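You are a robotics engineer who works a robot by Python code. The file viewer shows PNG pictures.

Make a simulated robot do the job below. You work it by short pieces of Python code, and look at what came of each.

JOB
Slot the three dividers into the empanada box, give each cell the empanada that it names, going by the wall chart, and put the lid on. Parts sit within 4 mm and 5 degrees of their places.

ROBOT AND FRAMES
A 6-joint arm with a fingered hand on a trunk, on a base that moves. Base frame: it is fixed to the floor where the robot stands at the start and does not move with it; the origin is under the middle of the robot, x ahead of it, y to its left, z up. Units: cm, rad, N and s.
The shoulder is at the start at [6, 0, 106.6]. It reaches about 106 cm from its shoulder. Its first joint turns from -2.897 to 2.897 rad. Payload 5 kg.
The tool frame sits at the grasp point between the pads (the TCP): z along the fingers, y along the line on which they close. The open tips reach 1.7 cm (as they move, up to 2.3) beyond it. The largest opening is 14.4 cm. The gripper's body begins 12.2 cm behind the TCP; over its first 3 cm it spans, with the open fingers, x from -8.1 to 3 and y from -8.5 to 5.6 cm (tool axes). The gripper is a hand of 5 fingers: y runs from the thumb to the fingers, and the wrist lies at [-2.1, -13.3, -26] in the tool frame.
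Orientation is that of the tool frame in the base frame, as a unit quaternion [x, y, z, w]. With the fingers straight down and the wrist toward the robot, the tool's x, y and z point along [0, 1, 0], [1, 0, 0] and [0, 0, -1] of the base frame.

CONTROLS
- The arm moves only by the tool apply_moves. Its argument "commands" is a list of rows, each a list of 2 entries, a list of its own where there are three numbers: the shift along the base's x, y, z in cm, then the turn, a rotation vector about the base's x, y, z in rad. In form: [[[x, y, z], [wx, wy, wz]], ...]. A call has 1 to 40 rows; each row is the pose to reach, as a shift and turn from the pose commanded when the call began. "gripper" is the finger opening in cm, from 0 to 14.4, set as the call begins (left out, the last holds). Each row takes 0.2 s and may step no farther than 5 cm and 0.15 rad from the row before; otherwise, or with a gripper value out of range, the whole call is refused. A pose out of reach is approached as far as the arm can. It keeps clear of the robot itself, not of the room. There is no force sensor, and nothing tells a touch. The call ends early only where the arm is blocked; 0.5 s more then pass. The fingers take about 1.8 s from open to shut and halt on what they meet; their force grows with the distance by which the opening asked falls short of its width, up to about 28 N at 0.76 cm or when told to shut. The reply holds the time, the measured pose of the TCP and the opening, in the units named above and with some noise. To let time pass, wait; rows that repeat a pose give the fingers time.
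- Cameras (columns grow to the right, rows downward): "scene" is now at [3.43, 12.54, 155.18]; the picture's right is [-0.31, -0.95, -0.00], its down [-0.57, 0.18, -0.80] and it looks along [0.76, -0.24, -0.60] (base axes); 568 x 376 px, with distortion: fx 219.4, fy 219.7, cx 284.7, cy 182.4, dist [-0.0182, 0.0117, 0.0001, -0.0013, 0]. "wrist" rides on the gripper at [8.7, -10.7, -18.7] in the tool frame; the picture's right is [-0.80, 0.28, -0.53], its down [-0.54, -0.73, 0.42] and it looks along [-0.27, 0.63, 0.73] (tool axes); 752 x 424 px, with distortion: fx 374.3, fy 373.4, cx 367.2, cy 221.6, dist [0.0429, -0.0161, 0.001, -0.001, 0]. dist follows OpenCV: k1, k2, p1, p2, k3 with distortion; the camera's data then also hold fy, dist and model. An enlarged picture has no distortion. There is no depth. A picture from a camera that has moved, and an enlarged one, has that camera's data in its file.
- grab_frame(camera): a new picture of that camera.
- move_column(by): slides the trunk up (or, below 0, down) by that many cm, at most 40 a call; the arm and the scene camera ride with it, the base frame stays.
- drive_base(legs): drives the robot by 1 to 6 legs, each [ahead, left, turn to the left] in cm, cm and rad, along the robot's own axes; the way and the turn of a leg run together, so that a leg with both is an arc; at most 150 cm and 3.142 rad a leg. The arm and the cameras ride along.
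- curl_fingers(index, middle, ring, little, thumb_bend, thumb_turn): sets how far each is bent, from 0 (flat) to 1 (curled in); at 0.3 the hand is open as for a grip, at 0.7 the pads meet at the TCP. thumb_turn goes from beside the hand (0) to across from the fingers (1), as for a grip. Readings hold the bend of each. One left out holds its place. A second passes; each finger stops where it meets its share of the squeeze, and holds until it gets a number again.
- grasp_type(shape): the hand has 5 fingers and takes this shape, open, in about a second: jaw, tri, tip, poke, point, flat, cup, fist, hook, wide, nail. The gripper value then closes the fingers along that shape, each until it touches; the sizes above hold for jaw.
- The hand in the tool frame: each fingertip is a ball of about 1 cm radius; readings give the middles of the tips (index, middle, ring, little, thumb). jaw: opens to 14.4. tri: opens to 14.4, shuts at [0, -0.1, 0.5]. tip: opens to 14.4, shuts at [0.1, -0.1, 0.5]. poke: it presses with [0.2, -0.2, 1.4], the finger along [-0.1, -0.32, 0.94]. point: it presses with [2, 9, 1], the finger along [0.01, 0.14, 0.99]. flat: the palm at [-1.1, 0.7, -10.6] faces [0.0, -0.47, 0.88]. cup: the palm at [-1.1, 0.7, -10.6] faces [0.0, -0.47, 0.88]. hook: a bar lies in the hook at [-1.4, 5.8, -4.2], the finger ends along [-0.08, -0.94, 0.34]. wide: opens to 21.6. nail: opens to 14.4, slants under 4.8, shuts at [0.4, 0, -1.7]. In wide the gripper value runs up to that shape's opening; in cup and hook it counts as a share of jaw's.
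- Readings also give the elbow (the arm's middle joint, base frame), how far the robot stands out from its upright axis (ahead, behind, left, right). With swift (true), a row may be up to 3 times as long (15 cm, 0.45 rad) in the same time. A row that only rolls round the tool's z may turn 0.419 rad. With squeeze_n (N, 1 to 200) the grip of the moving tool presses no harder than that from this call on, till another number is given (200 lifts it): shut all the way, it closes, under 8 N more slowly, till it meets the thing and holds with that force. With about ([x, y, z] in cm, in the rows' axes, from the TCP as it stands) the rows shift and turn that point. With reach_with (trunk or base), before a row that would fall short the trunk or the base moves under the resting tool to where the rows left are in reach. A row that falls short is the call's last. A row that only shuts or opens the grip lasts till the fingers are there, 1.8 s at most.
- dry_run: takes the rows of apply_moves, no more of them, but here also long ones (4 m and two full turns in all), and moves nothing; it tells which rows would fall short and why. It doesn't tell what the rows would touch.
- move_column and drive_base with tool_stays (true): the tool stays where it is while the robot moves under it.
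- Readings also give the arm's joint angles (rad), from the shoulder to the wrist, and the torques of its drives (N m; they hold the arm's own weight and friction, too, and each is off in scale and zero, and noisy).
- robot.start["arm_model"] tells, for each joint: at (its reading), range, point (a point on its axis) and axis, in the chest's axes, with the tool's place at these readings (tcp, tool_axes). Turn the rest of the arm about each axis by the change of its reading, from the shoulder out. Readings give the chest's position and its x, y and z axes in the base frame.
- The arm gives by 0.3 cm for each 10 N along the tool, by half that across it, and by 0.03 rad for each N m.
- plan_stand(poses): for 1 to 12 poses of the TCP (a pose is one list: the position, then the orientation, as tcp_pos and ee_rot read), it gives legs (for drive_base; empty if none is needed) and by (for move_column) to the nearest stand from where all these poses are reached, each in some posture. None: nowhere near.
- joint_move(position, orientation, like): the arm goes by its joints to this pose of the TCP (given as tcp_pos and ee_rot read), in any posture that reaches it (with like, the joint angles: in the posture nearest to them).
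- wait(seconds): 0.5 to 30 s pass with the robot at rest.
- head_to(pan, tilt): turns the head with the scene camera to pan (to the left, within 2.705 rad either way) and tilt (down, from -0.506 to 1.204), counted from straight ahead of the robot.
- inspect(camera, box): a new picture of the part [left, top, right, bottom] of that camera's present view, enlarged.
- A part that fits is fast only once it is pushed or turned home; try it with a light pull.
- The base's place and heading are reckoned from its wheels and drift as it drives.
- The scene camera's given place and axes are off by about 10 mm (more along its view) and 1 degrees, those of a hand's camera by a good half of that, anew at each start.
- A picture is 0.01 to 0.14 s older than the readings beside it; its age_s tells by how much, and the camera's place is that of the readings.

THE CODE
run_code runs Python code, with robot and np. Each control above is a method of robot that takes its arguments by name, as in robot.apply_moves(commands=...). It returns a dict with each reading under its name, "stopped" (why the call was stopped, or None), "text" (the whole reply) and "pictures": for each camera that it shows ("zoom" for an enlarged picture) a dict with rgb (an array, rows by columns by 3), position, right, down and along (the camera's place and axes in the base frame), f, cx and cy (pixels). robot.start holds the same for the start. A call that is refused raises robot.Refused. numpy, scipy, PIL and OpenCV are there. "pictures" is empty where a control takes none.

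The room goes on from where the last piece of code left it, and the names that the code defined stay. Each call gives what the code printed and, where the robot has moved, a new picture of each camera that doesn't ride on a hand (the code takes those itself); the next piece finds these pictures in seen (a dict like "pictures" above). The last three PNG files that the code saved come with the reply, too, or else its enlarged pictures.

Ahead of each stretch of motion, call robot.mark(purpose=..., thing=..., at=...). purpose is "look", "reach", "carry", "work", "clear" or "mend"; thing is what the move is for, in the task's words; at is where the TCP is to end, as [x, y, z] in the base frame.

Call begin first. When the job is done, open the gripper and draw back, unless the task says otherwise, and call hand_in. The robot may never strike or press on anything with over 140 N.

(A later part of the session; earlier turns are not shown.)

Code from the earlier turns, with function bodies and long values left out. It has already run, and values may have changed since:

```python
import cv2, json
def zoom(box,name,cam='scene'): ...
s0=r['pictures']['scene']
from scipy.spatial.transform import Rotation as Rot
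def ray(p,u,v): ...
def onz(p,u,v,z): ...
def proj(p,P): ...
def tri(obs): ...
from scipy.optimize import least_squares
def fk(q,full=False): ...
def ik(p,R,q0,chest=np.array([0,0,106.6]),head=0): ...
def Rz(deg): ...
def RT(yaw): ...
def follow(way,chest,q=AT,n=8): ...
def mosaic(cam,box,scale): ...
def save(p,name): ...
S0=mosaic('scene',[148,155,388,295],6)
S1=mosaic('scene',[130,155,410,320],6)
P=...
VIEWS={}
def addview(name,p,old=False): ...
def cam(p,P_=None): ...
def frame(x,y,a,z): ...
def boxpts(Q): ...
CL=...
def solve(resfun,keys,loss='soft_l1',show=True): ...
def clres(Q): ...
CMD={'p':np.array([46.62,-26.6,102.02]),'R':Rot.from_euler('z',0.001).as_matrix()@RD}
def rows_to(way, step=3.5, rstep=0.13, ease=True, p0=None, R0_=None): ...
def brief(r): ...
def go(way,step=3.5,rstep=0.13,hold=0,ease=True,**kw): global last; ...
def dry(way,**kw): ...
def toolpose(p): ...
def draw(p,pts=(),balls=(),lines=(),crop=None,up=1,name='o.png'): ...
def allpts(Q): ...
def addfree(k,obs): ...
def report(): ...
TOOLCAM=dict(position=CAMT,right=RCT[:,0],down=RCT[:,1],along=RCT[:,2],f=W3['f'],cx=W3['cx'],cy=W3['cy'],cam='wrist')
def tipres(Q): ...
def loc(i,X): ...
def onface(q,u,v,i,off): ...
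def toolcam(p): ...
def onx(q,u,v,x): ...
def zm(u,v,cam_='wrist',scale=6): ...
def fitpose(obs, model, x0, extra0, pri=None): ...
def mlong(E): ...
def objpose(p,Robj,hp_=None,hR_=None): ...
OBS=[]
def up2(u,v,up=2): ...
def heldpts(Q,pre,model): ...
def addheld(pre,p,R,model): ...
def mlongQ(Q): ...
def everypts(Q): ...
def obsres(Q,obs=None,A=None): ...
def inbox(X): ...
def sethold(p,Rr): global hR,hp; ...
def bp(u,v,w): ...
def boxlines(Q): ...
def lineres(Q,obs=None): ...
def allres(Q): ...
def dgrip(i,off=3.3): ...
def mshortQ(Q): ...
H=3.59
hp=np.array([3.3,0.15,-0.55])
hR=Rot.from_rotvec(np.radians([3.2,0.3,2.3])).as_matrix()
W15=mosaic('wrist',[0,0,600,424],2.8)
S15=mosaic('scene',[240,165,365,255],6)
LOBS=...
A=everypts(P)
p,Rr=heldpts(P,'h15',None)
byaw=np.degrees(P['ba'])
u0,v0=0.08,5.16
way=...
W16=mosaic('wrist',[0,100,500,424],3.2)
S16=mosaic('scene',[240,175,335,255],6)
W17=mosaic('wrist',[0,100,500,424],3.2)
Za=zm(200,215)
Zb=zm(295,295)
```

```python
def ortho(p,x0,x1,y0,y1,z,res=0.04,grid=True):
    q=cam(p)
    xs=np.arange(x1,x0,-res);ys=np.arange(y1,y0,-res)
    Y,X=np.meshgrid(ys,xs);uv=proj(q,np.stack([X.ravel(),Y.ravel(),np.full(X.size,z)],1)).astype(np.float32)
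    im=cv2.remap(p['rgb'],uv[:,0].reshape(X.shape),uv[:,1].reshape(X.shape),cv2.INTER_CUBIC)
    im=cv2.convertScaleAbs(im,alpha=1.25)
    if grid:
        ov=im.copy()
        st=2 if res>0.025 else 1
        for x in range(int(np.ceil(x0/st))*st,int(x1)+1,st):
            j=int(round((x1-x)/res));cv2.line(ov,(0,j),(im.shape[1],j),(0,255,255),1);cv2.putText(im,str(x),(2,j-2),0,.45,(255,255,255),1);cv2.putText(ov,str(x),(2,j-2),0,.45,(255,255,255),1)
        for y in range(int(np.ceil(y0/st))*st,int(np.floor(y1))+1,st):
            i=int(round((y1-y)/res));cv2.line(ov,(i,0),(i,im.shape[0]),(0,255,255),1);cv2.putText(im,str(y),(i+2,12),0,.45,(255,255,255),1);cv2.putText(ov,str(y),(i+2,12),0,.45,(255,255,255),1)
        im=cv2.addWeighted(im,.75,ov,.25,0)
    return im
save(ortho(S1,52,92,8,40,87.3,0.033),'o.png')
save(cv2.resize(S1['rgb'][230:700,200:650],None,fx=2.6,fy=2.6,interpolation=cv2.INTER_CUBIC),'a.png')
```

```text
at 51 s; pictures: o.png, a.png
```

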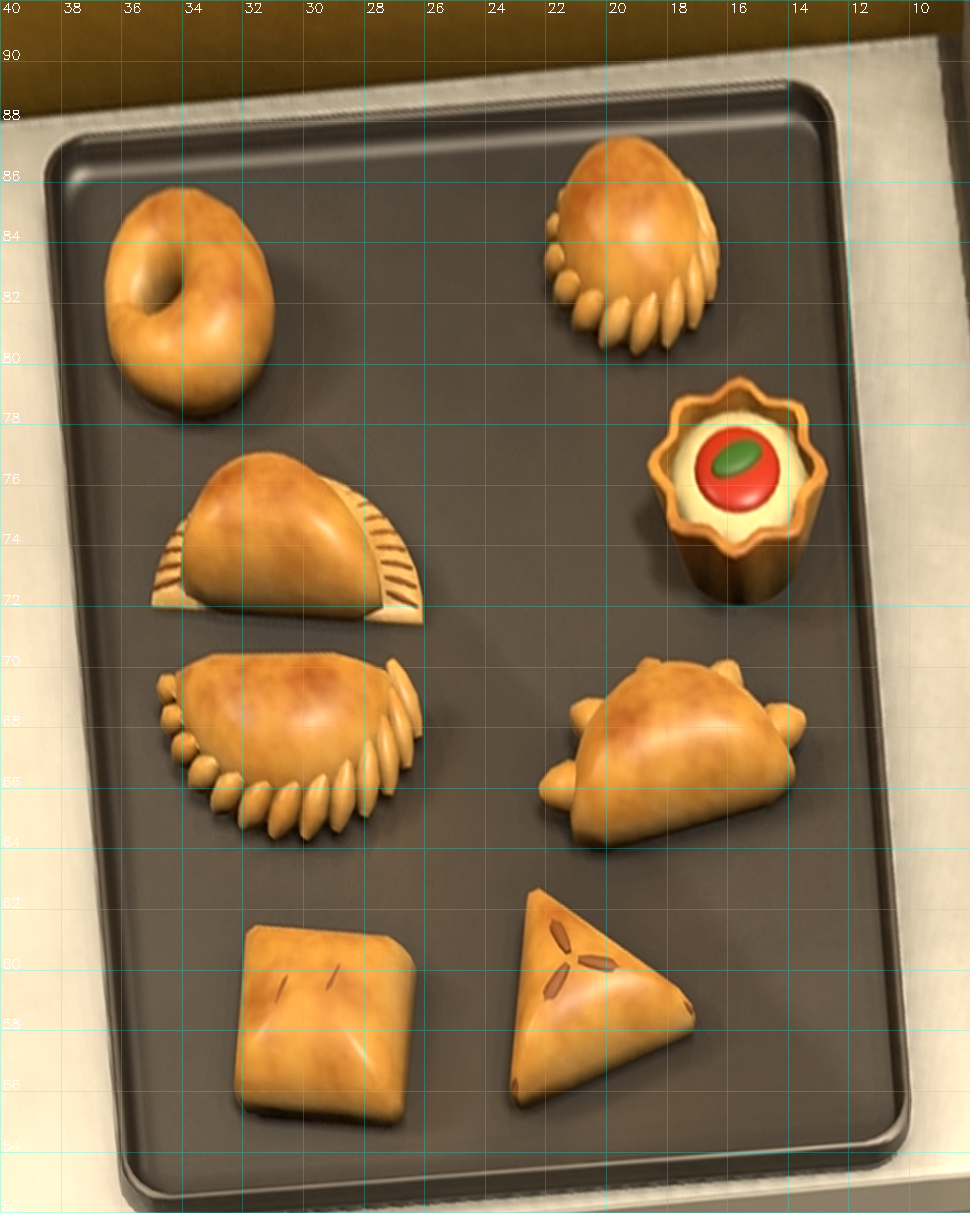

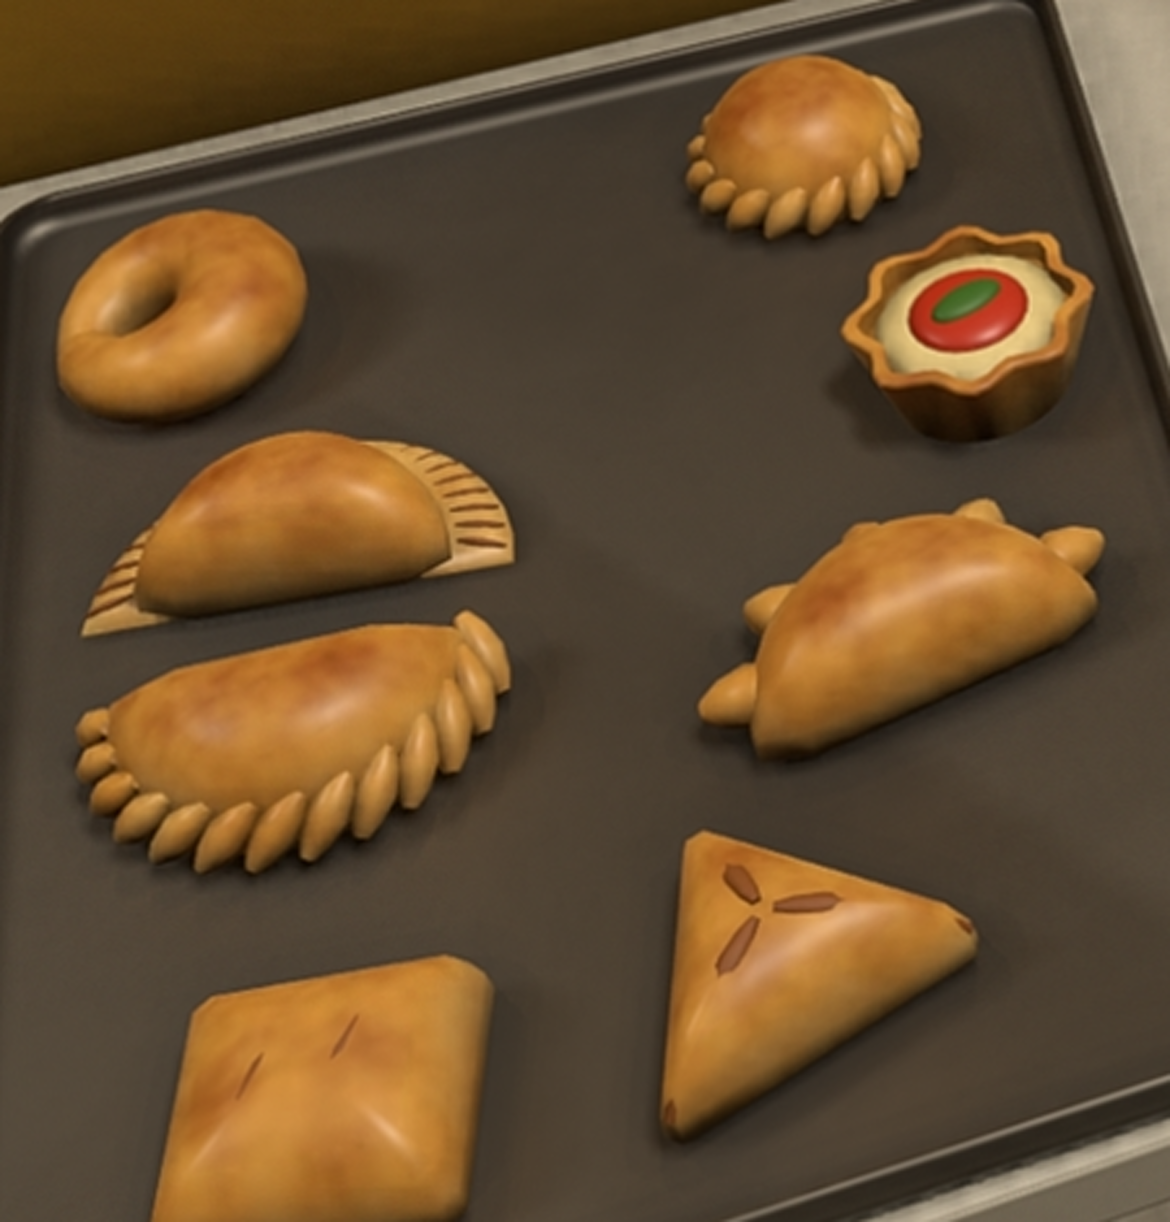

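```python
robot.mark(purpose='clear',thing='short divider',at=(CMD['p']+[0,0,4]).tolist())
r=go([(CMD['p'],CMD['R'])],gripper=1.8)
p=CMD['p'].copy()
robot.mark(purpose='reach',thing='humita empanada',at=[83.3,19.1,88.6])
way=[(p+[0,0,3.4],CMD['R'],1.6),(p+[2,3,6.5],RT(-80)),([75.5,13.5,97],RT(-58))]
r=go(way)
r=robot.grasp_type(shape='tip');last=r;brief(r)
W18=mosaic('wrist',[0,0,600,424],2.8);addview('W18',W18);save(W18,'a.png')
S18=mosaic('scene',[170,140,360,270],6);addview('S18',S18);save(S18,'o.png')
```

```text
t 52.6 stop None tcp [62.6, -5.7, 89.3] cmd [62.52 -5.75 89.35] rot err [0.002, 0.004, 0.004] w 1.8 
  q [-0.195, 0.079, 0.0, 2.012, -1.175, 1.471, 1.543] tau [0.38, -19.04, 1.51, -14.65, -1.97, 0.01, 0.26] chest [9.8, 0.06, 96.69] 
  tips [[1.24, 1.92, 0.56], [-1.28, 1.91, 0.48], [-3.57, -0.87, -8.31], [-5.02, -1.25, -8.97], [0.01, -2.02, 0.41]] bend [0.65, 0.65, 0.97, 0.98, 0.65, 1.0]
t 55.3 stop None tcp [75.6, 13.64, 96.92] cmd [75.5 13.5 97. ] rot err [-0.004, 0.001, 0.001] w 1.8 
  q [-0.435, 0.337, 0.0, 1.47, -1.129, 1.564, 1.155] tau [0.48, -25.93, 0.89, -16.75, -1.96, -0.92, 0.3] chest [9.83, 0.1, 96.69] 
  tips [[1.24, 1.92, 0.56], [-1.28, 1.91, 0.48], [-3.44, -1.01, -7.79], [-5.09, -1.23, -8.79], [0.01, -2.02, 0.41]] bend [0.65, 0.65, 0.95, 0.96, 0.65, 1.0]
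t 56.2 stop None tcp [75.62, 13.68, 96.88] cmd [75.5 13.5 97. ] rot err [-0.002, -0.001, -0.004] w 13.25 
  q [-0.435, 0.335, 0.0, 1.473, -1.127, 1.56, 1.161] tau [0.48, -26.17, 0.92, -16.5, -1.93, -0.94, 0.19] chest [9.85, 0.19, 96.61] 
  tips [[0.12, 7.66, 0.59], [-1.25, -0.57, -6.65], [-3.44, -1.01, -7.79], [-5.09, -1.23, -8.79], [0.11, -8.07, 0.25]] bend [0.32, 0.93, 0.95, 0.96, 0.34, 0.98]
at 61 s; pictures: scene, a.png, o.png
```

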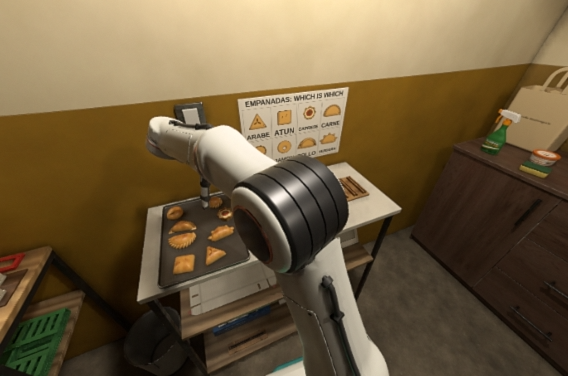

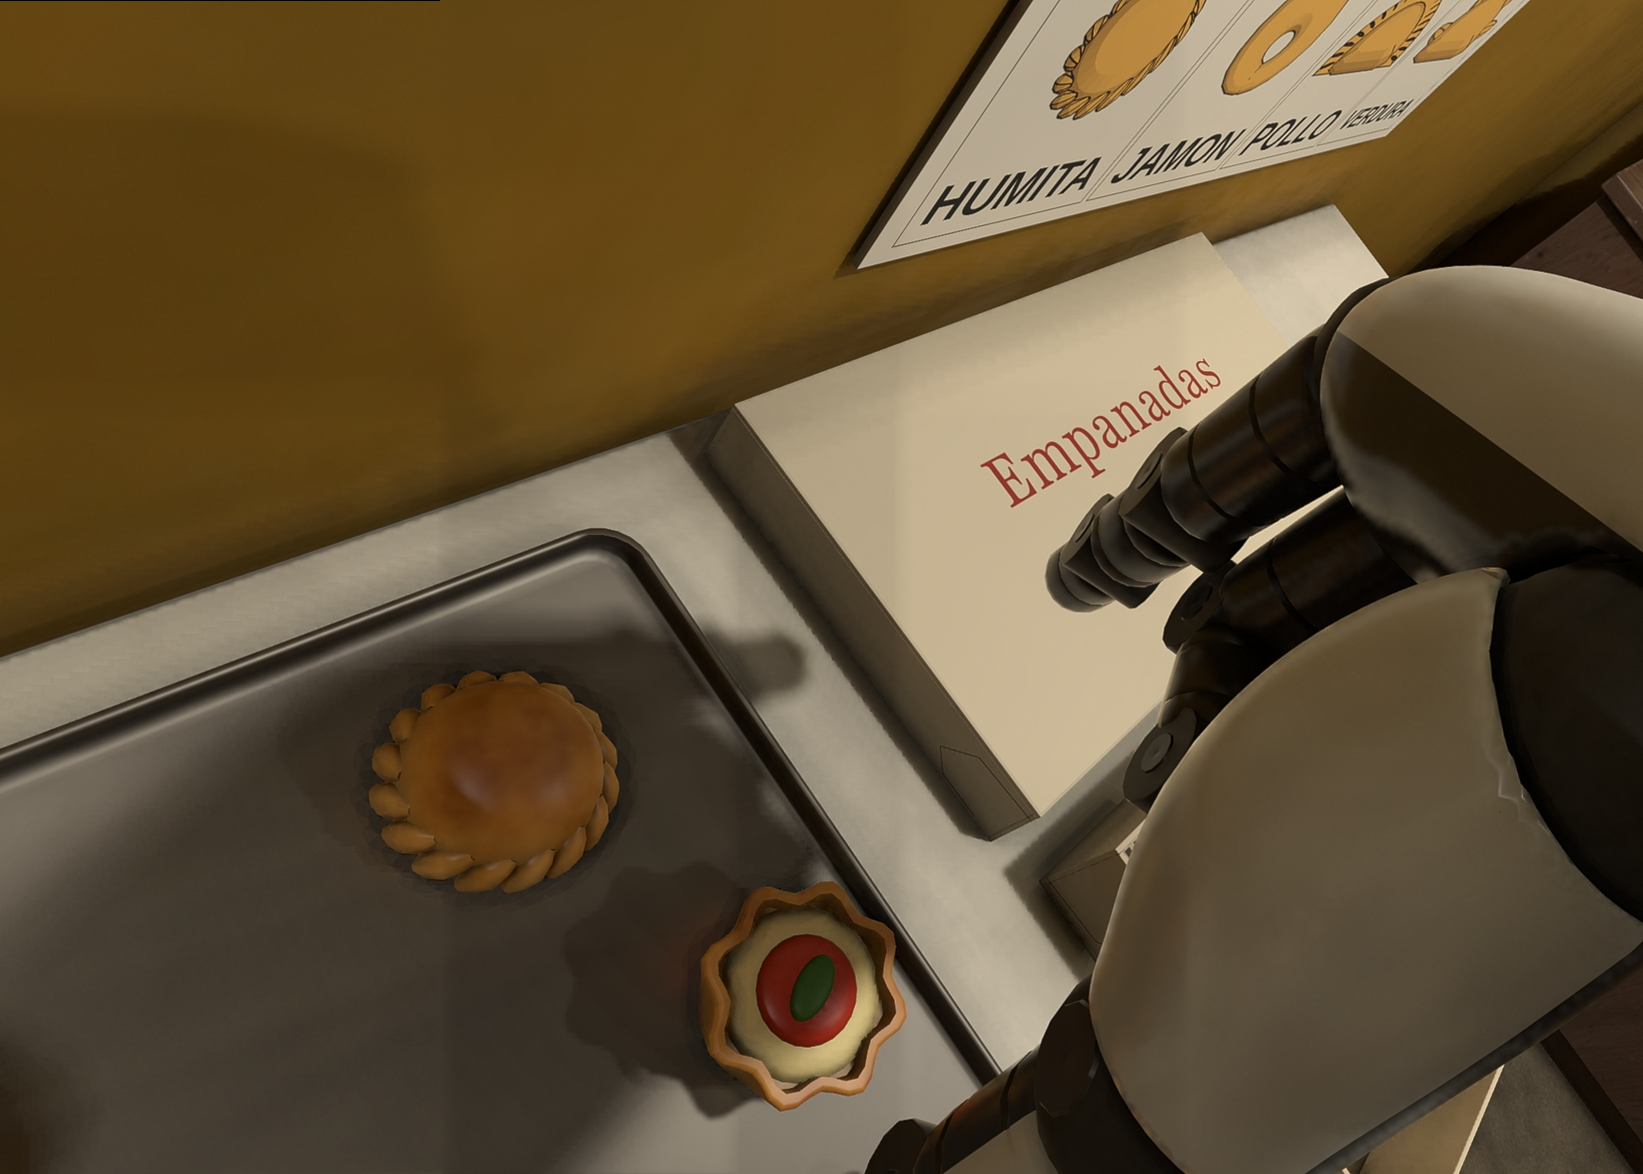

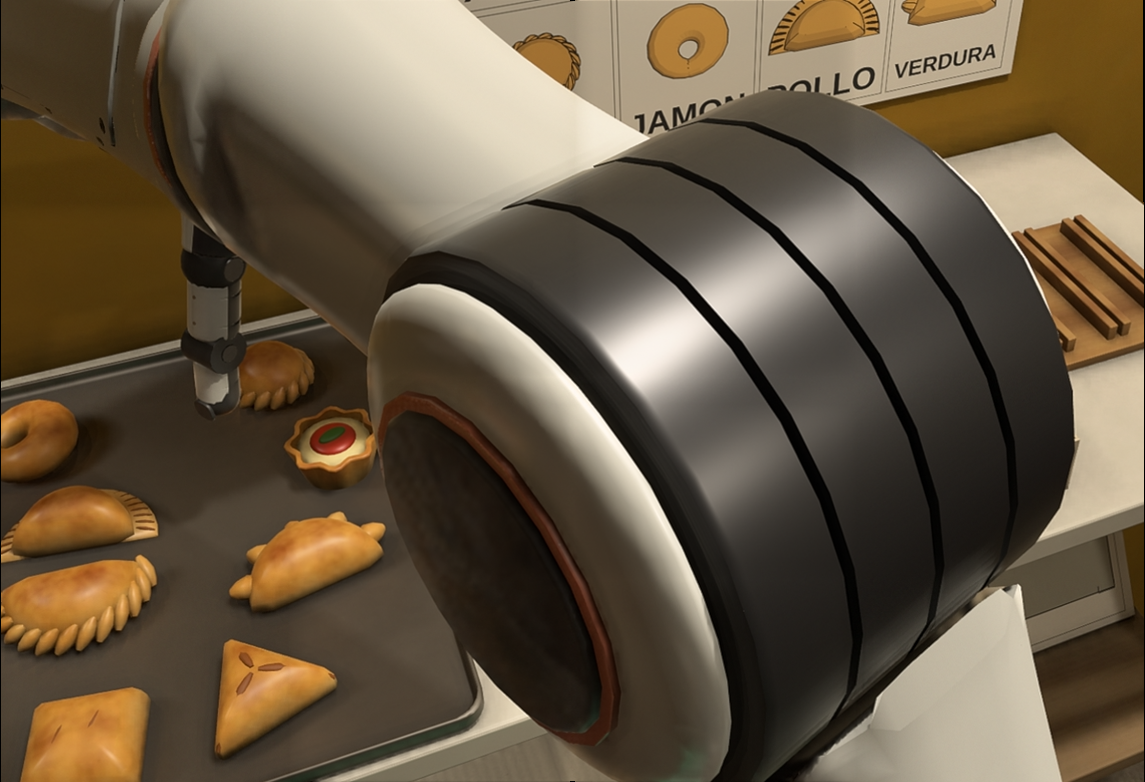

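```python
CL['W18']=dict(lFL=(735,404),lFR=(1201,233),lNL=(1040,817),lNLb=(989,841),tFR=(1334,205),chart=(1389,136))
def localsolve(name,extra=None):
    keys=[name+'_%d'%i for i in range(6)]
    def f(Q):
        A=allpts(Q);c=CL[name];return (proj(cam(VIEWS[name],Q),[A[k] for k in c])-np.array(list(c.values()))).ravel()/1.5
    solve(f,keys,show=False);print(name,[round(P[k],3) for k in keys],f(P).round(1))
localsolve('W18')
def fitcircle(obs,x0,fixz=None):
    def f(x):
        z=x[2] if fixz is None else fixz
        return [np.linalg.norm(onz(cam(p),*uv,z)[:2]-x[:2])-x[3] for p,uv in obs]+[0 if fixz is None else x[2]-fixz]
    s=least_squares(f,x0);print('circle',s.x,'res',np.round(s.fun,2));return s.x
def s1(u,v): return (200+(u+.5)/2.6-.5,230+(v+.5)/2.6-.5)
hum=fitcircle([(W18,uv) for uv in [(370,797),(372,757),(391,716),(424,690),(465,674),(510,671),(556,683),(594,708),(617,750),(619,795),(606,830),(582,862),(548,882),(510,893),(460,890),(415,872),(383,840)]]+[(S1,s1(*uv)) for uv in [(687,172),(697,200),(730,224),(770,238),(815,234),(858,220),(893,198),(918,165),(921,130),(690,148),(900,90)]],[83.3,19.1,87.3,2.85])
cap=fitcircle([(W18,uv) for uv in [(783,1108),(862,1092),(906,1010),(895,930),(835,883),(760,888),(701,962),(712,1050)]]+[(S1,s1(*uv)) for uv in [(843,331),(880,262),(965,226),(1050,232),(1092,288),(1060,358),(975,395),(885,385)]],[74.6,15.6,89.3,2.9])
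print('leaf',tri([(cam(W18),812,987),(cam(S1),*s1(965,300))]))
for z in (86.5,86.7,86.9): print(z,[ (onz(cam(S1),*s1(*uv),z)[:2]-cap[:2]).round(2).tolist()+[round(np.linalg.norm(onz(cam(S1),*s1(*uv),z)[:2]-cap[:2]),2)] for uv in [(905,422),(935,437),(965,441),(1010,432),(1050,405)]])
X,e=tri([(cam(W18),858,268),(cam(S1),700,103),(cam(S0),583,141)]);print('chart LL',X,e)
o,d=ray(cam(W18),851,259);nrm=np.array([np.cos(.087),np.sin(.087),0]);tv=np.array([-nrm[1],nrm[0],0])
Xb=o+d*((X-o)@tv)/(d@tv);print('chart back',Xb,(Xb-X)@nrm,'chart plane',X@nrm,allpts(P)['chart']@nrm)
for uv in((0,657),(340,545),(660,433),(1220,243),(1325,206)): Y=onz(cam(W18),*uv,P['zt']);print('table far',Y,Y@nrm)
for uv in((60,880),(700,650),(1300,440)): pass
for k in('lFL','lFR','lNL','lNR','FL','FR','NL','NR'):print(k,allpts(P)[k],allpts(P)[k]@nrm)
for uv in((45,880),(1590,338)): Y=onz(cam(S1),*uv,P['zt']);print('table near',Y,Y@nrm)
```

```text
W18 [-0.049, 0.073, -0.054, -0.001, -0.002, -0.001] [-2.4 -1.1 -0.5 -0.6  0.2  1.7  2.6  1.6  0.2 -0.6 -2.8  0.4]
circle [83.36 18.99 87.34  2.96] res [-0.11 -0.08 -0.   -0.02 -0.    0.02  0.05  0.11  0.05 -0.01 -0.04 -0.01 -0.06 -0.06 -0.08 -0.06 -0.06  0.08  0.01 -0.03  0.15  0.12  0.08  0.02 -0.1  -0.21
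  0.19  0.04  0.  ]
circle [74.73 15.48 89.    2.87] res [-0.08 -0.02 -0.04  0.1  -0.02 -0.03  0.01 -0.06  0.05  0.05 -0.01  0.01 -0.09  0.05  0.05  0.02  0.  ]
leaf (array([74.74, 15.55, 89.29]), [0.05, 0.05])
86.5 [[-0.73, 2.0, np.float64(2.12)], [-1.43, 1.36, np.float64(1.97)], [-1.77, 0.7, np.float64(1.9)], [-1.79, -0.34, np.float64(1.82)], [-1.19, -1.33, np.float64(1.78)]]
86.7 [[-0.93, 1.98, np.float64(2.19)], [-1.63, 1.34, np.float64(2.11)], [-1.97, 0.68, np.float64(2.08)], [-1.99, -0.35, np.float64(2.02)], [-1.39, -1.34, np.float64(1.93)]]
86.9 [[-1.14, 1.96, np.float64(2.27)], [-1.83, 1.33, np.float64(2.26)], [-2.17, 0.67, np.float64(2.27)], [-2.19, -0.36, np.float64(2.22)], [-1.59, -1.35, np.float64(2.09)]]
chart LL [92.36  4.36 93.47] [0.03, 0.02, 0.02]
chart back [92.73  4.4  93.48] 0.37421897073713395 chart plane 92.38731004542825 92.48926947791146
table far [90.52 26.45 86.51] 92.4808835719296
table far [91.05 19.4  86.51] 92.39182944286792
table far [92.03  9.24 86.51] 92.48310097734998
table far [ 95.46 -30.1   86.51] 92.48459572824673
table far [ 96.91 -45.58  86.51] 92.58028536171426
lFL [91.06  8.16 89.3 ] 91.42145557750662
lFR [ 94.54 -23.41  89.3 ] 92.1439787232921
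lNL [74.79  6.37 89.3 ] 75.05977931168529
lNR [ 78.27 -25.2   89.3 ] 75.78230245747076
FL [72.42  5.43 90.58] 72.61710796719176
FR [ 75.05 -25.46  90.58] 72.55371139974486
NL [56.9   4.11 90.58] 57.04544073298189
NR [ 59.53 -26.78  90.58] 56.982044165534994
table near [50.8  40.58 86.51] 54.136631326627274
table near [ 58.96 -46.85  86.51] 54.66145474365573
at 61 s; pictures: none, as the robot has not moved
```

```python
def onwall(q,u,v,off=0):
    o,d=ray(q,u,v);return o+d*(92.8-off-o@nrm)/(d@nrm)
s1raw=dict(seen['scene']);s1raw['cam']='scene'
q=cam(dict(s0,cam='scene',old=True))
for uv in((183,124),(208,120),(211,141),(187,146)): print('switch',onwall(q,*uv))
def pinchpose(c,yaw,off=(0.1,-0.1,0.45)):
    R=RT(yaw);return np.array(c,float)-R@np.array(off),R
g,Rg=pinchpose([83.36,18.99,88.65],-58)
way=[(g+[-1.5,-1,5.5],Rg),(g+[0,0,3.6],Rg,2)]
r=go(way,gripper=6.0)
W19=mosaic('wrist',[100,60,600,424],3.2);addview('W19',W19)
t,R=toolpose(W19)
draw(W19,balls=[(t+R@np.array(f),1) for f in (last['fingertips'][0],last['fingertips'][4])],pts=[[83.36+2.96*np.cos(a),18.99+2.96*np.sin(a),87.34] for a in np.arange(0,6.28,.5)],name='a.png')
S19=mosaic('scene',[170,140,290,240],6);addview('S19',S19);save(cv2.resize(S19['rgb'],None,fx=2,fy=2,interpolation=cv2.INTER_CUBIC),'o.png')
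```

```text
switch [ 90.99  24.83 124.01]
switch [ 91.79  15.6  124.21]
switch [ 91.74  16.17 115.32]
switch [ 90.91  25.66 114.89]
t 65.6 stop None tcp [83.25, 19.0, 93.01] cmd [83.33 18.85 92.7 ] rot err [-0.002, -0.001, -0.004] w 5.99 
  q [-0.457, 0.642, 0.0, 1.11, -1.148, 1.632, 1.115] tau [0.6, -31.78, 1.54, -17.18, -2.01, -0.88, 0.19] chest [9.88, 0.2, 96.61] 
  tips [[0.04, 4.01, 0.61], [-1.12, -0.43, -6.73], [-3.44, -1.01, -7.79], [-5.18, -1.23, -8.78], [0.02, -4.1, 0.47]] bend [0.53, 0.93, 0.95, 0.96, 0.53, 1.0]
at 66 s; pictures: scene, a.png, o.png
```

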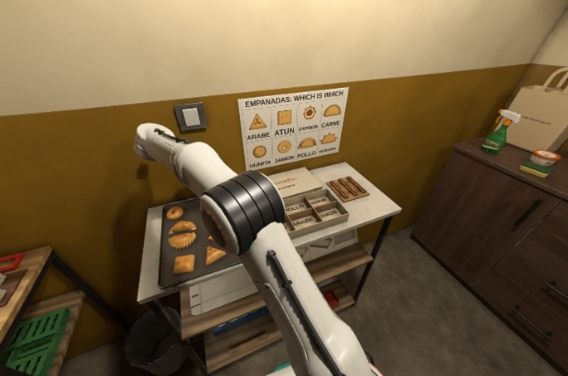

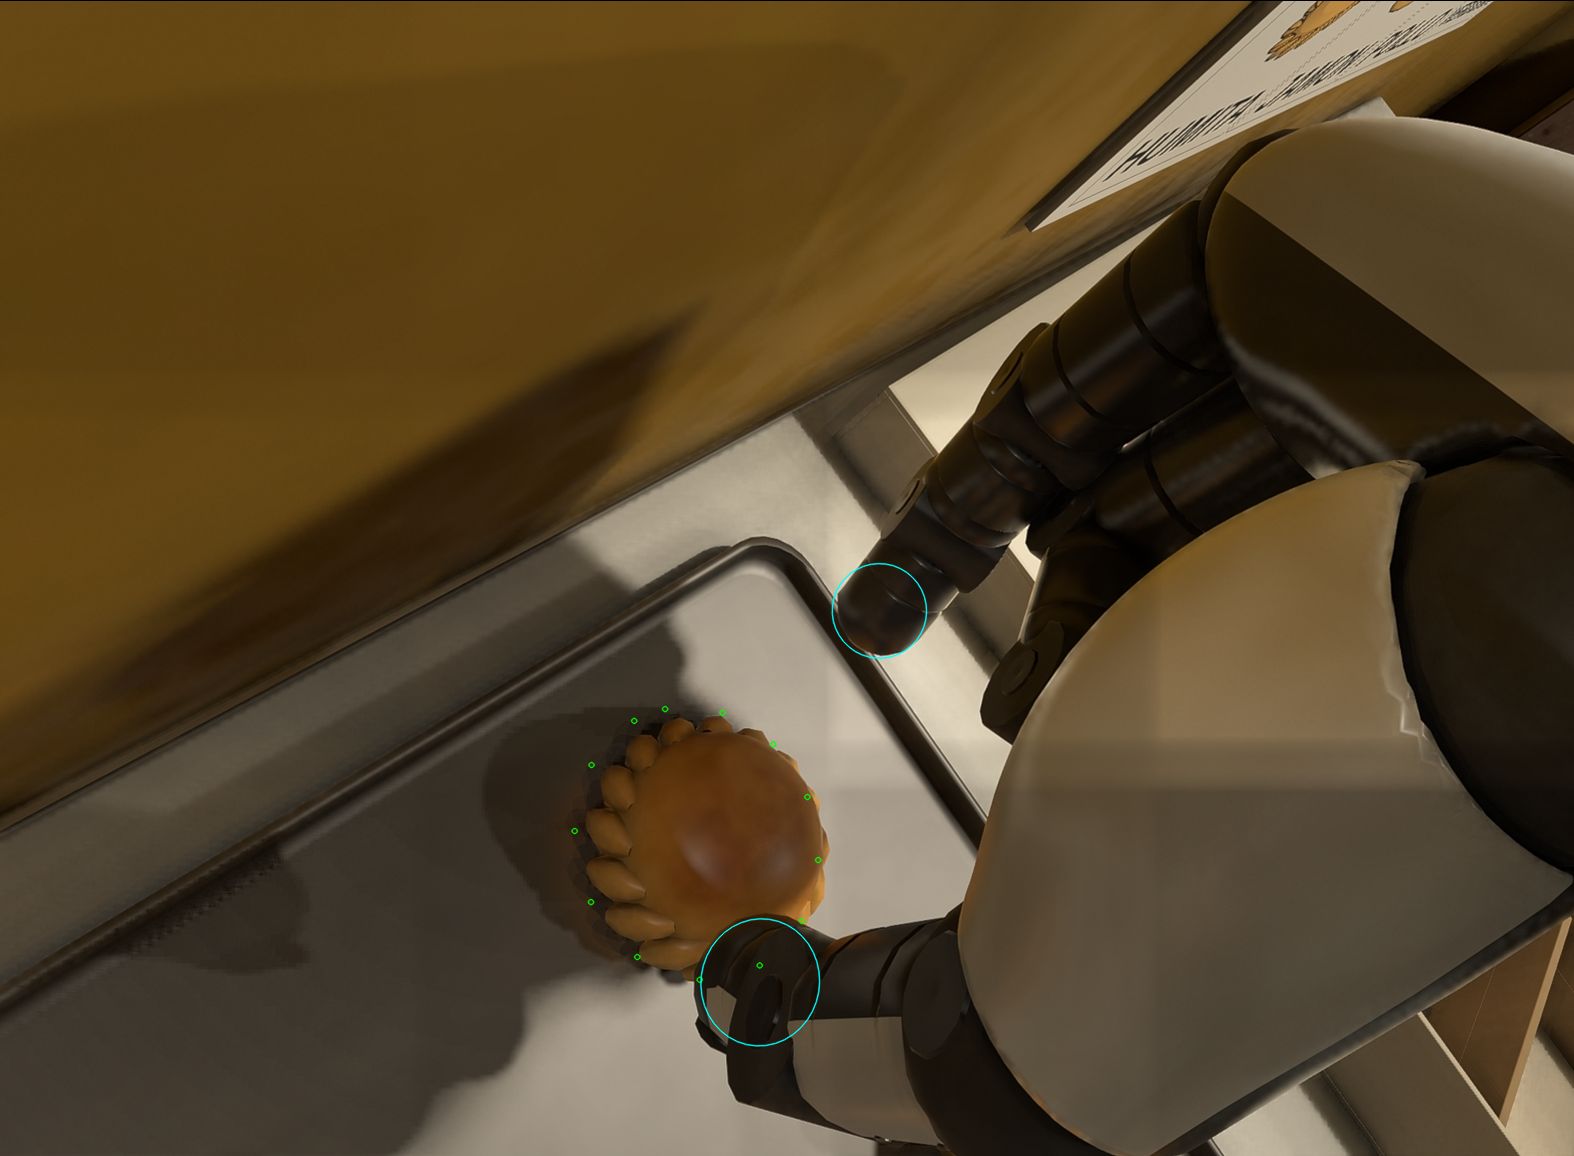

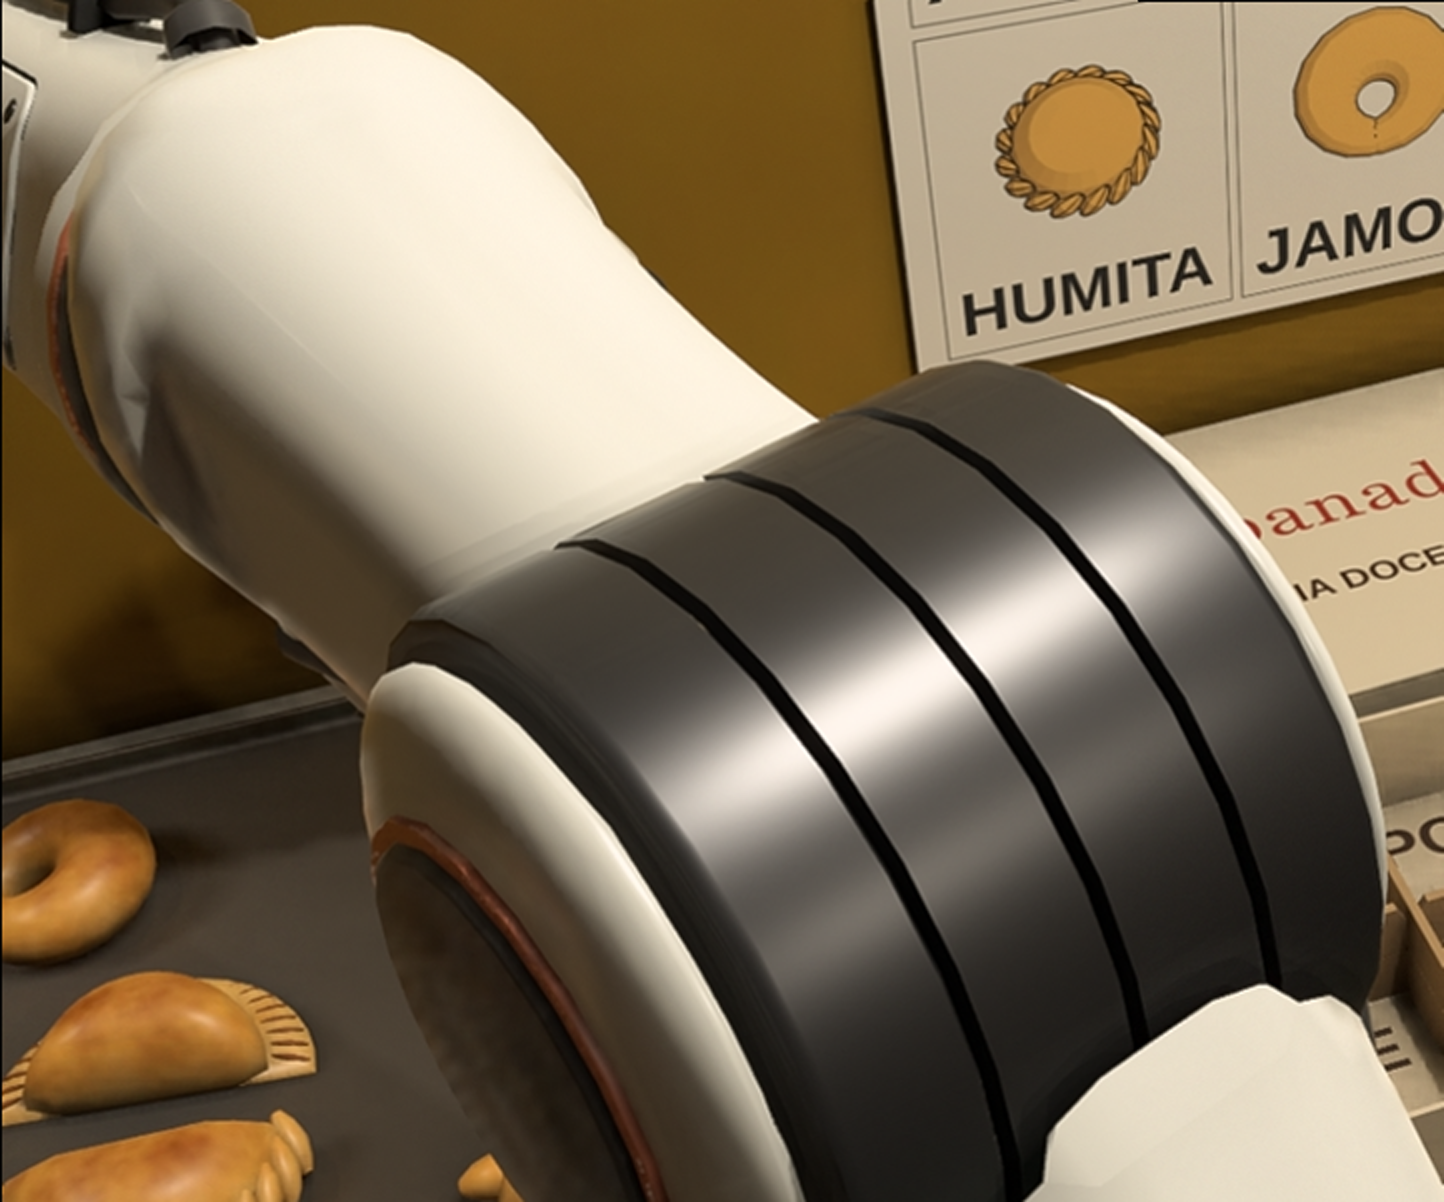

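```python
CL['W19']=dict(lFL=(889,387),tFR=(1382,98))
localsolve('W19')
t,R=toolpose(W19);print('tool',t,'fk',fk(last['joint angles'])[0]+[9.8,0.1,96.65])
o19=[(W19,uv) for uv in [(586,823),(587,873),(605,917),(638,952),(601,778),(627,745),(665,720),(712,716),(752,728),(829,848),(825,892)]]
h2=fitcircle(o19,[83.3,19,87.4,2.9],fixz=87.4)
h3=fitcircle(o19+[(W18,uv) for uv in [(370,797),(372,757),(391,716),(424,690),(465,674),(510,671),(556,683),(594,708),(617,750),(619,795),(606,830),(582,862),(548,882),(510,893),(460,890),(415,872),(383,840)]]+[(S1,s1(*uv)) for uv in [(687,172),(697,200),(730,224),(770,238),(815,234),(858,220),(893,198),(918,165),(921,130)]],[83.3,19,87.4,2.9])
for k,a in dict(tdj=(765,1012,1.1),tmj=(935,1015,1.1),idj=(910,495,1.15),ipj=(1007,372,1.15)).items(): print(k,onx(toolcam(W19),*a))
for k,a in dict(idj=(1083,527,1.15),ipj=(1152,468,1.15),tmj=(1065,1065,1.1)).items(): print(k,onx(toolcam(W18),*a))
```

```text
W19 [-0.152, -0.176, -0.006, 0.002, -0.002, -0.0] [-1.6 -1.5 -0.3 -0.5]
tool [83.31 18.8  92.8 ] fk [83.36 18.77 93.11]
circle [83.36 18.94 87.4   2.95] res [ 0.03  0.06  0.02 -0.07 -0.01 -0.05 -0.   -0.01  0.02  0.03 -0.02  0.  ]
circle [83.36 18.96 87.34  2.95] res [ 0.01  0.03 -0.01 -0.11 -0.02 -0.04  0.02  0.03  0.07  0.08  0.02 -0.07 -0.04  0.03  0.    0.01  0.02  0.04  0.09  0.02 -0.03 -0.06 -0.02 -0.06 -0.05 -0.06
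 -0.03 -0.02  0.12  0.04 -0.    0.16  0.12  0.07  0.   -0.13 -0.24  0.  ]
tdj [ 1.1  -5.46 -2.39]
tmj [ 1.1  -6.03 -6.68]
idj [ 1.15  5.29 -1.5 ]
ipj [ 1.15  7.13 -4.04]
idj [ 1.15  7.81 -1.34]
ipj [ 1.15  7.92 -3.99]
tmj [ 1.1  -6.16 -6.31]
at 66 s; pictures: none, as the robot has not moved
```

```python
def truetool(p):
    q=cam(p);m=cam(TOOLCAM)
    Rq=np.stack([q['right'],q['down'],q['along']],1);Rm=np.stack([m['right'],m['down'],m['along']],1)
    R=Rq@Rm.T;return q['position']-R@m['position'],R
t,R=truetool(W19);print(t,t-CMD['p'],Rot.from_matrix(R@CMD['R'].T).as_rotvec().round(4))
def fingerballs(w,xs=(0.05,)):
    h=w/2+1.03;s=(w-2.4)/3.6
    T=np.array([0.03,-h-.05,.45]);Td=T+np.array([0,-1.42,-2.53])*(1-s)+np.array([0,-1.36,-2.86])*s;Tm=Td+np.array([0,-1.13,-4.17])*(1-s)+np.array([0,-.57,-4.29])*s
    B=[]
    for a in np.linspace(0,1,8): B+=[(T*(1-a)+Td*a,1.03+.22*a**3),(Td*(1-a)+Tm*a,1.25)]
    for x in xs:
        I=np.array([x,h-.03,.58]);Id=I+np.array([0,1.59,-1.5])*(1-s)+np.array([0,1.29,-2.1])*s;Ip=Id+np.array([0,2.02,-3.03])*(1-s)+np.array([0,1.84,-2.54])*s
        for a in np.linspace(0,1,8): B+=[(I*(1-a)+Id*a,1.0+.2*a**3),(Id*(1-a)+Ip*a,1.15)]
    return np.array([b[0] for b in B]),np.array([b[1] for b in B])
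UL=0.13
WALLS=np.array([[7.6,7.79,-15.5,15.5,4.07],[-7.79,-7.6,-15.5,15.5,4.07],[-7.79,7.79,15.32,15.5,4.07],[-7.79,7.79,-15.5,-15.32,4.07],[UL-.15,UL+.15,-15.3,15.3,3.7],[-7.5,7.5,5.0,5.3,3.7],[-7.5,7.5,-5.3,-5.0,3.7]])
def clear(C,rad):
    # C in box frame (z above table); clearance to each wall
    out=[]
    for w in WALLS:
        d=np.stack([np.maximum(np.maximum(w[0]-C[:,0],C[:,0]-w[1]),0),np.maximum(np.maximum(w[2]-C[:,1],C[:,1]-w[3]),0),np.maximum(C[:,2]-w[4],0)],1)
        out.append((np.linalg.norm(d,axis=1)-rad).min())
    return np.array(out)
def lowest(u,v,yaw,w,xs=(0.05,),m=0.15,ms=0.25,R=None):
    B,rad=fingerballs(w,xs);R=RT(yaw) if R is None else R;C=B@R.T
    z=7.0
    while z>1.5:
        c=clear(C+[u,v,z-.05],rad)
        if c[:5].min()<m or c[5:].min()<ms: break
        z-=.05
    return z   # TCP height over the table
def best(u0,v0,w,yaws,du=0.6,dv=1.0,xs=(0.05,),**kw):
    res=[]
    for y in yaws:
        b=min((round(lowest(u0+a,v0+c,y,w,xs,**kw),2),abs(a)+abs(c),round(a,2),round(c,2)) for a in np.arange(-du,du+.01,.15) for c in np.arange(-dv,dv+.01,.2))
        res.append((y,b[0],b[2],b[3]))
    return res
for w in (5.0,5.6,6.2): print(w,best(3.94,10.3,w,(-45,-52,-58,-64,-72,-90)))
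```

```text
[83.59 18.84 92.79] [ 0.26 -0.01  0.09] [-0. -0.  0.]
5.0 [(-45, 4.8, np.float64(-0.15), np.float64(-0.0)), (-52, 4.0, np.float64(-0.15), np.float64(-0.0)), (-58, 3.5, np.float64(-0.15), np.float64(0.2)), (-64, 3.8, np.float64(0.0), np.float64(-0.0)), (-72, 4.1, np.float64(0.0), np.float64(-0.0)), (-90, 4.35, np.float64(0.0), np.float64(-0.0))]
5.6 [(-45, 5.05, np.float64(-0.15), np.float64(-0.0)), (-52, 4.45, np.float64(-0.15), np.float64(-0.0)), (-58, 3.7, np.float64(-0.15), np.float64(-0.0)), (-64, 4.05, np.float64(0.0), np.float64(-0.0)), (-72, 4.45, np.float64(0.0), np.float64(-0.0)), (-90, 4.85, np.float64(0.0), np.float64(-0.0))]
6.2 [(-45, 5.3, np.float64(-0.3), np.float64(-0.0)), (-52, 4.85, np.float64(-0.15), np.float64(-0.0)), (-58, 4.1, np.float64(0.0), np.float64(-0.0)), (-64, 4.6, np.float64(0.0), np.float64(-0.0)), (-72, 5.1, np.float64(0.0), np.float64(-0.0)), (-90, 5.35, np.float64(0.0), np.float64(-0.0))]
at 66 s; pictures: none, as the robot has not moved
```

```python
g=np.array([CMD['p'][0]-0.2,CMD['p'][1]+0.05,89.15])
r=go([(g,Rg,1.2)])
r=go([(g,Rg)],gripper=0,squeeze_n=7)
Wa=mosaic('wrist',[200,160,500,424],4);save(Wa,'a.png')
robot.mark(purpose='carry',thing='humita empanada',at=bp(3.9,10.3,3.5).tolist())
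r=go([(g+[0,0,1.6],Rg,0.8)],ease=False)
Wb=mosaic('wrist',[200,160,500,424],4);save(Wb,'b.png')
```

```text
t 66.8 stop None tcp [83.11, 18.85, 88.97] cmd [83.13 18.9  89.15] rot err [-0.002, -0.001, -0.004] w 6.02 
  q [-0.459, 0.651, 0.0, 1.189, -1.126, 1.545, 1.208] tau [0.95, -32.21, 1.14, -16.9, -1.89, -0.85, 0.25] chest [9.88, 0.21, 96.61] 
  tips [[0.04, 4.01, 0.61], [-1.12, -0.43, -6.73], [-3.44, -1.01, -7.79], [-5.18, -1.23, -8.78], [0.01, -4.26, 0.4]] bend [0.53, 0.93, 0.95, 0.96, 0.53, 1.0]
t 69.5 stop None tcp [83.12, 18.86, 88.97] cmd [83.13 18.9  89.15] rot err [-0.002, -0.001, -0.004] w 0.01 
  q [-0.459, 0.653, 0.0, 1.189, -1.126, 1.545, 1.208] tau [0.62, -32.56, 1.31, -17.06, -2.06, -0.68, 0.21] chest [9.89, 0.21, 96.61] 
  tips [[0.13, 0.66, 0.57], [-1.12, -0.43, -6.73], [-3.44, -1.01, -7.79], [-5.18, -1.23, -8.78], [0.04, -1.12, 0.55]] bend [0.68, 0.93, 0.95, 0.96, 0.7, 1.0]
t 70.5 stop None tcp [83.38, 18.79, 90.78] cmd [83.13 18.9  90.75] rot err [-0.002, -0.001, -0.004] w 0.01 
  q [-0.457, 0.648, 0.0, 1.15, -1.134, 1.585, 1.164] tau [0.34, -31.76, 1.52, -17.02, -2.1, -0.89, 0.23] chest [9.88, 0.21, 96.61] 
  tips [[0.22, 0.37, 0.54], [-1.15, -0.54, -7.63], [-3.46, -0.93, -8.69], [-5.19, -0.98, -9.47], [0.04, -1.15, 0.52]] bend [0.69, 0.97, 0.99, 1.0, 0.7, 1.0]
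at 72 s; pictures: scene, a.png, b.png
```

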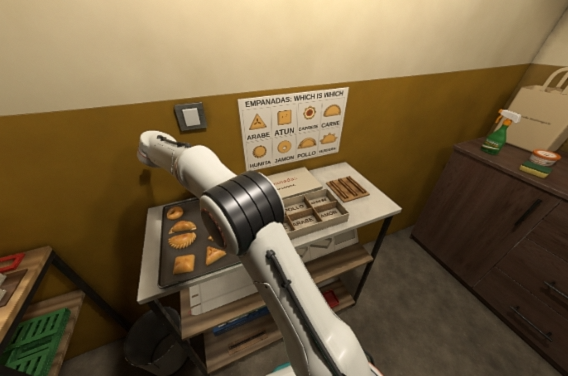

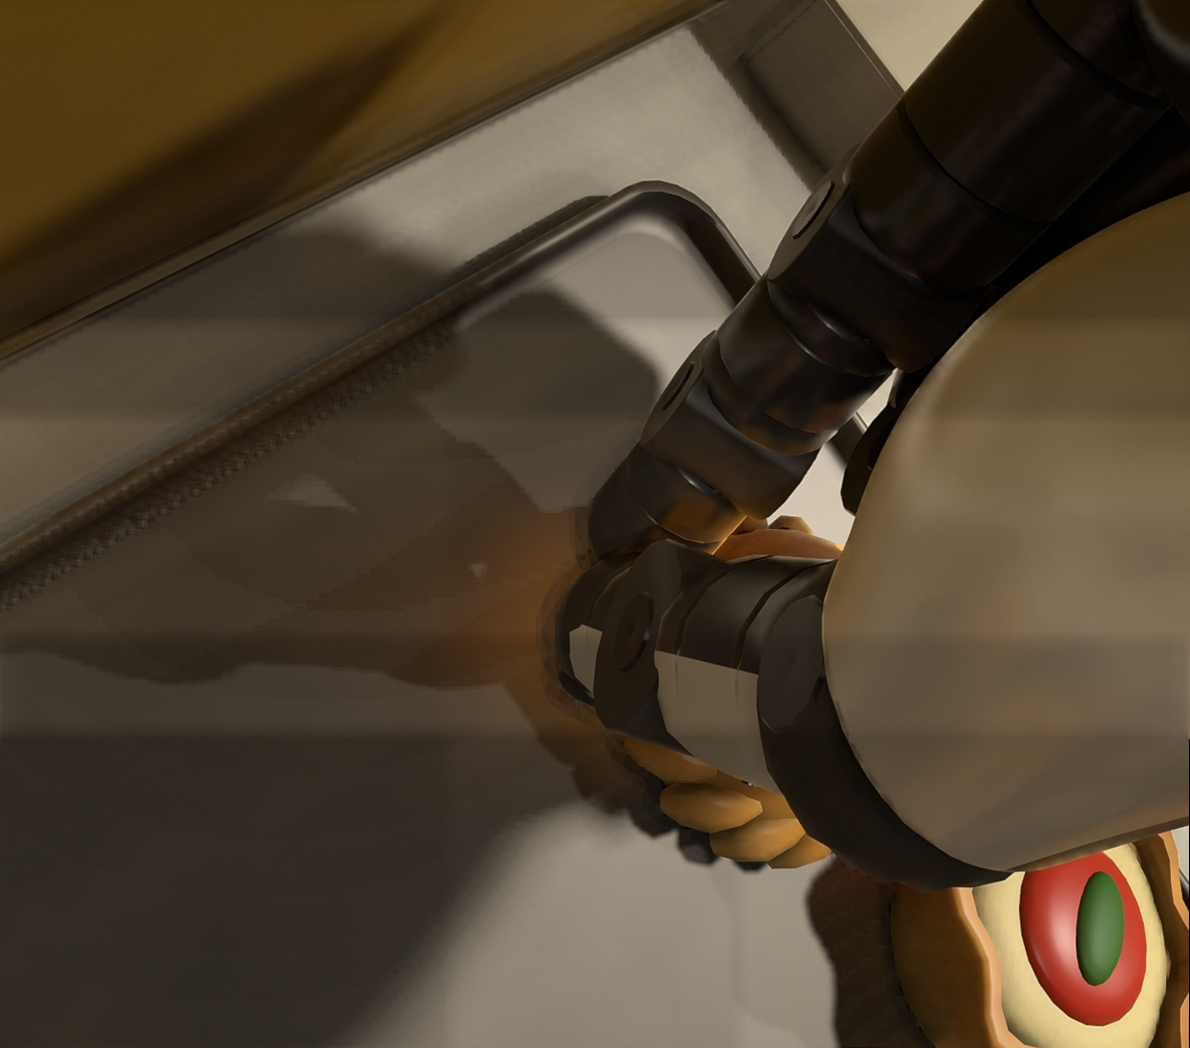

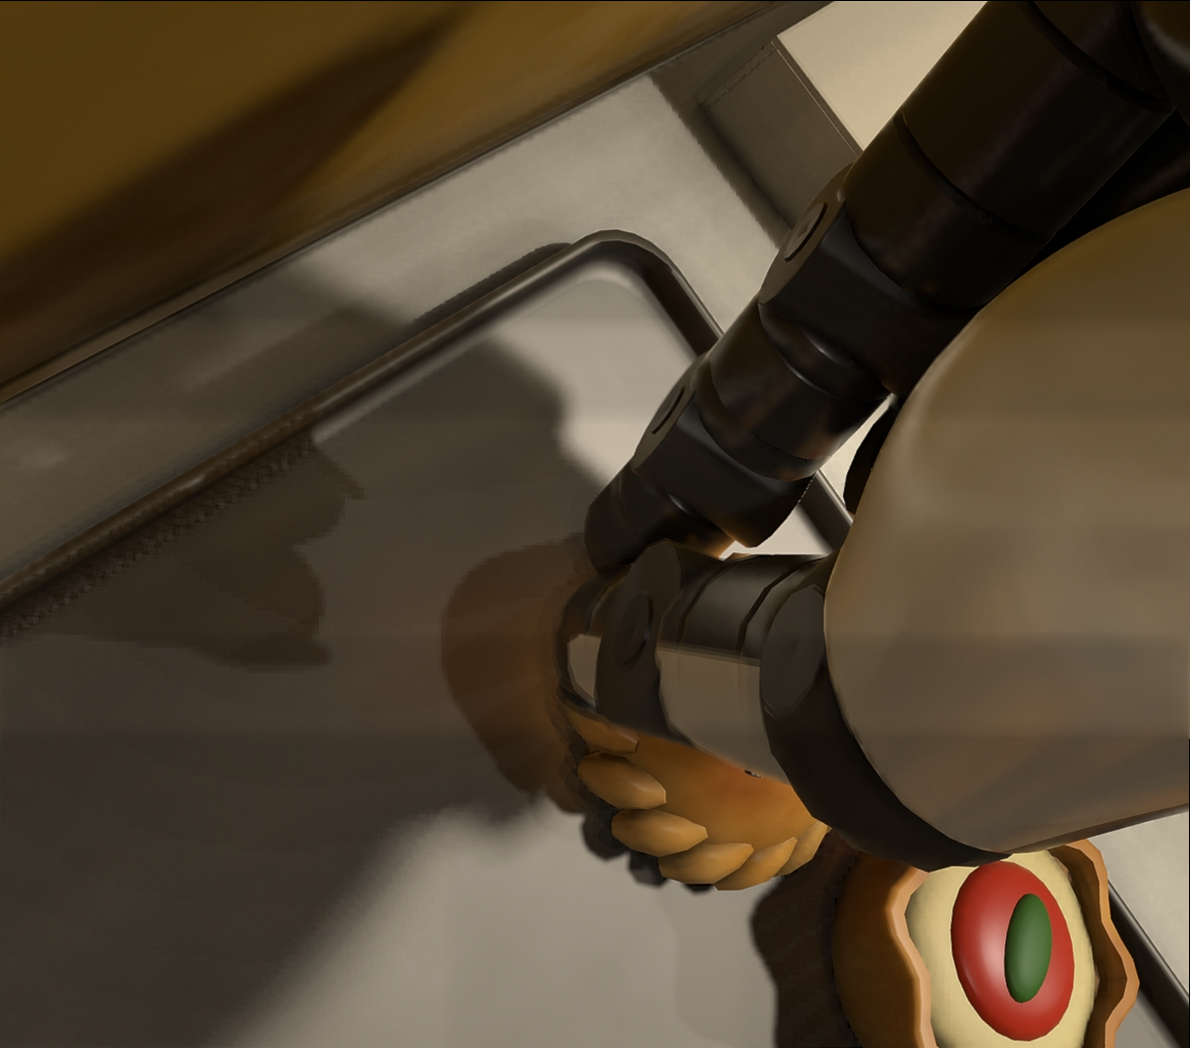

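```python
addview('Wb',Wb);CL['Wb']=dict(lFL=(777,36))
localsolve('Wb')
pts_=[(578,768),(611,830),(660,868),(718,889),(770,880),(806,862),(826,835)]
XY=np.array([onz(cam(Wb),*uv,87.35)[:2] for uv in pts_]);print(XY)
s=least_squares(lambda c:np.linalg.norm(XY-c,axis=1)-2.95,[81,17.5]);print(s.x,s.fun);hum=s.x
print(truetool(Wb)[0]-CMD['p'])
print(onz(cam(Wb),1028,948,89.29))
```

```text
Wb [-0.111, -0.073, -0.003, 0.001, -0.001, -0.0] [-1.1 -0.8]
[[81.43 19.92]
 [80.35 19.98]
 [79.39 19.57]
 [78.51 18.85]
 [78.02 17.9 ]
 [77.8  17.09]
 [77.88 16.43]]
[80.8  17.02] [ 0.02  0.04 -0.04 -0.02 -0.04  0.05  0.02]
[ 0.45 -0.11  0.01]
[74.86 15.54 89.29]
at 72 s; pictures: none, as the robot has not moved
```

```python
for z in (87.2,87.5,87.8):
    a=[onz(cam(S1),*uv,z)[:2] for uv in ((608,232),(660,410),(720,600))]
    b=[onz(cam(W18),*uv,z)[:2] for uv in ((648,556),(820,812),(1000,1074))]
    print(z,np.array(a).ravel(),np.array(b).ravel())
for uv in [(783,1108),(862,1092),(906,1010),(895,930),(835,883),(760,888),(701,962),(712,1050)]:
    d=onz(cam(W18),*uv,89.0)[:2]-cap[:2];print(np.degrees(np.arctan2(d[1],d[0])).round(0),end=' ')
im=ortho(W18,68,90,8,24,87.5,0.02);save(im,'o.png')
```

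```text
87.2 [87.63 12.26 69.8  11.12 55.64 10.  ] [87.83 12.24 78.55 11.64 69.32 10.94]
87.5 [87.25 12.26 69.51 11.12 55.43 10.  ] [87.72 12.4  78.54 11.81 69.41 11.11]
87.8 [86.87 12.26 69.22 11.13 55.21 10.01] [87.61 12.56 78.53 11.98 69.5  11.29]
133.0 177.0 -134.0 -92.0 -49.0 -5.0 44.0 86.0
at 72 s; pictures: o.png
```

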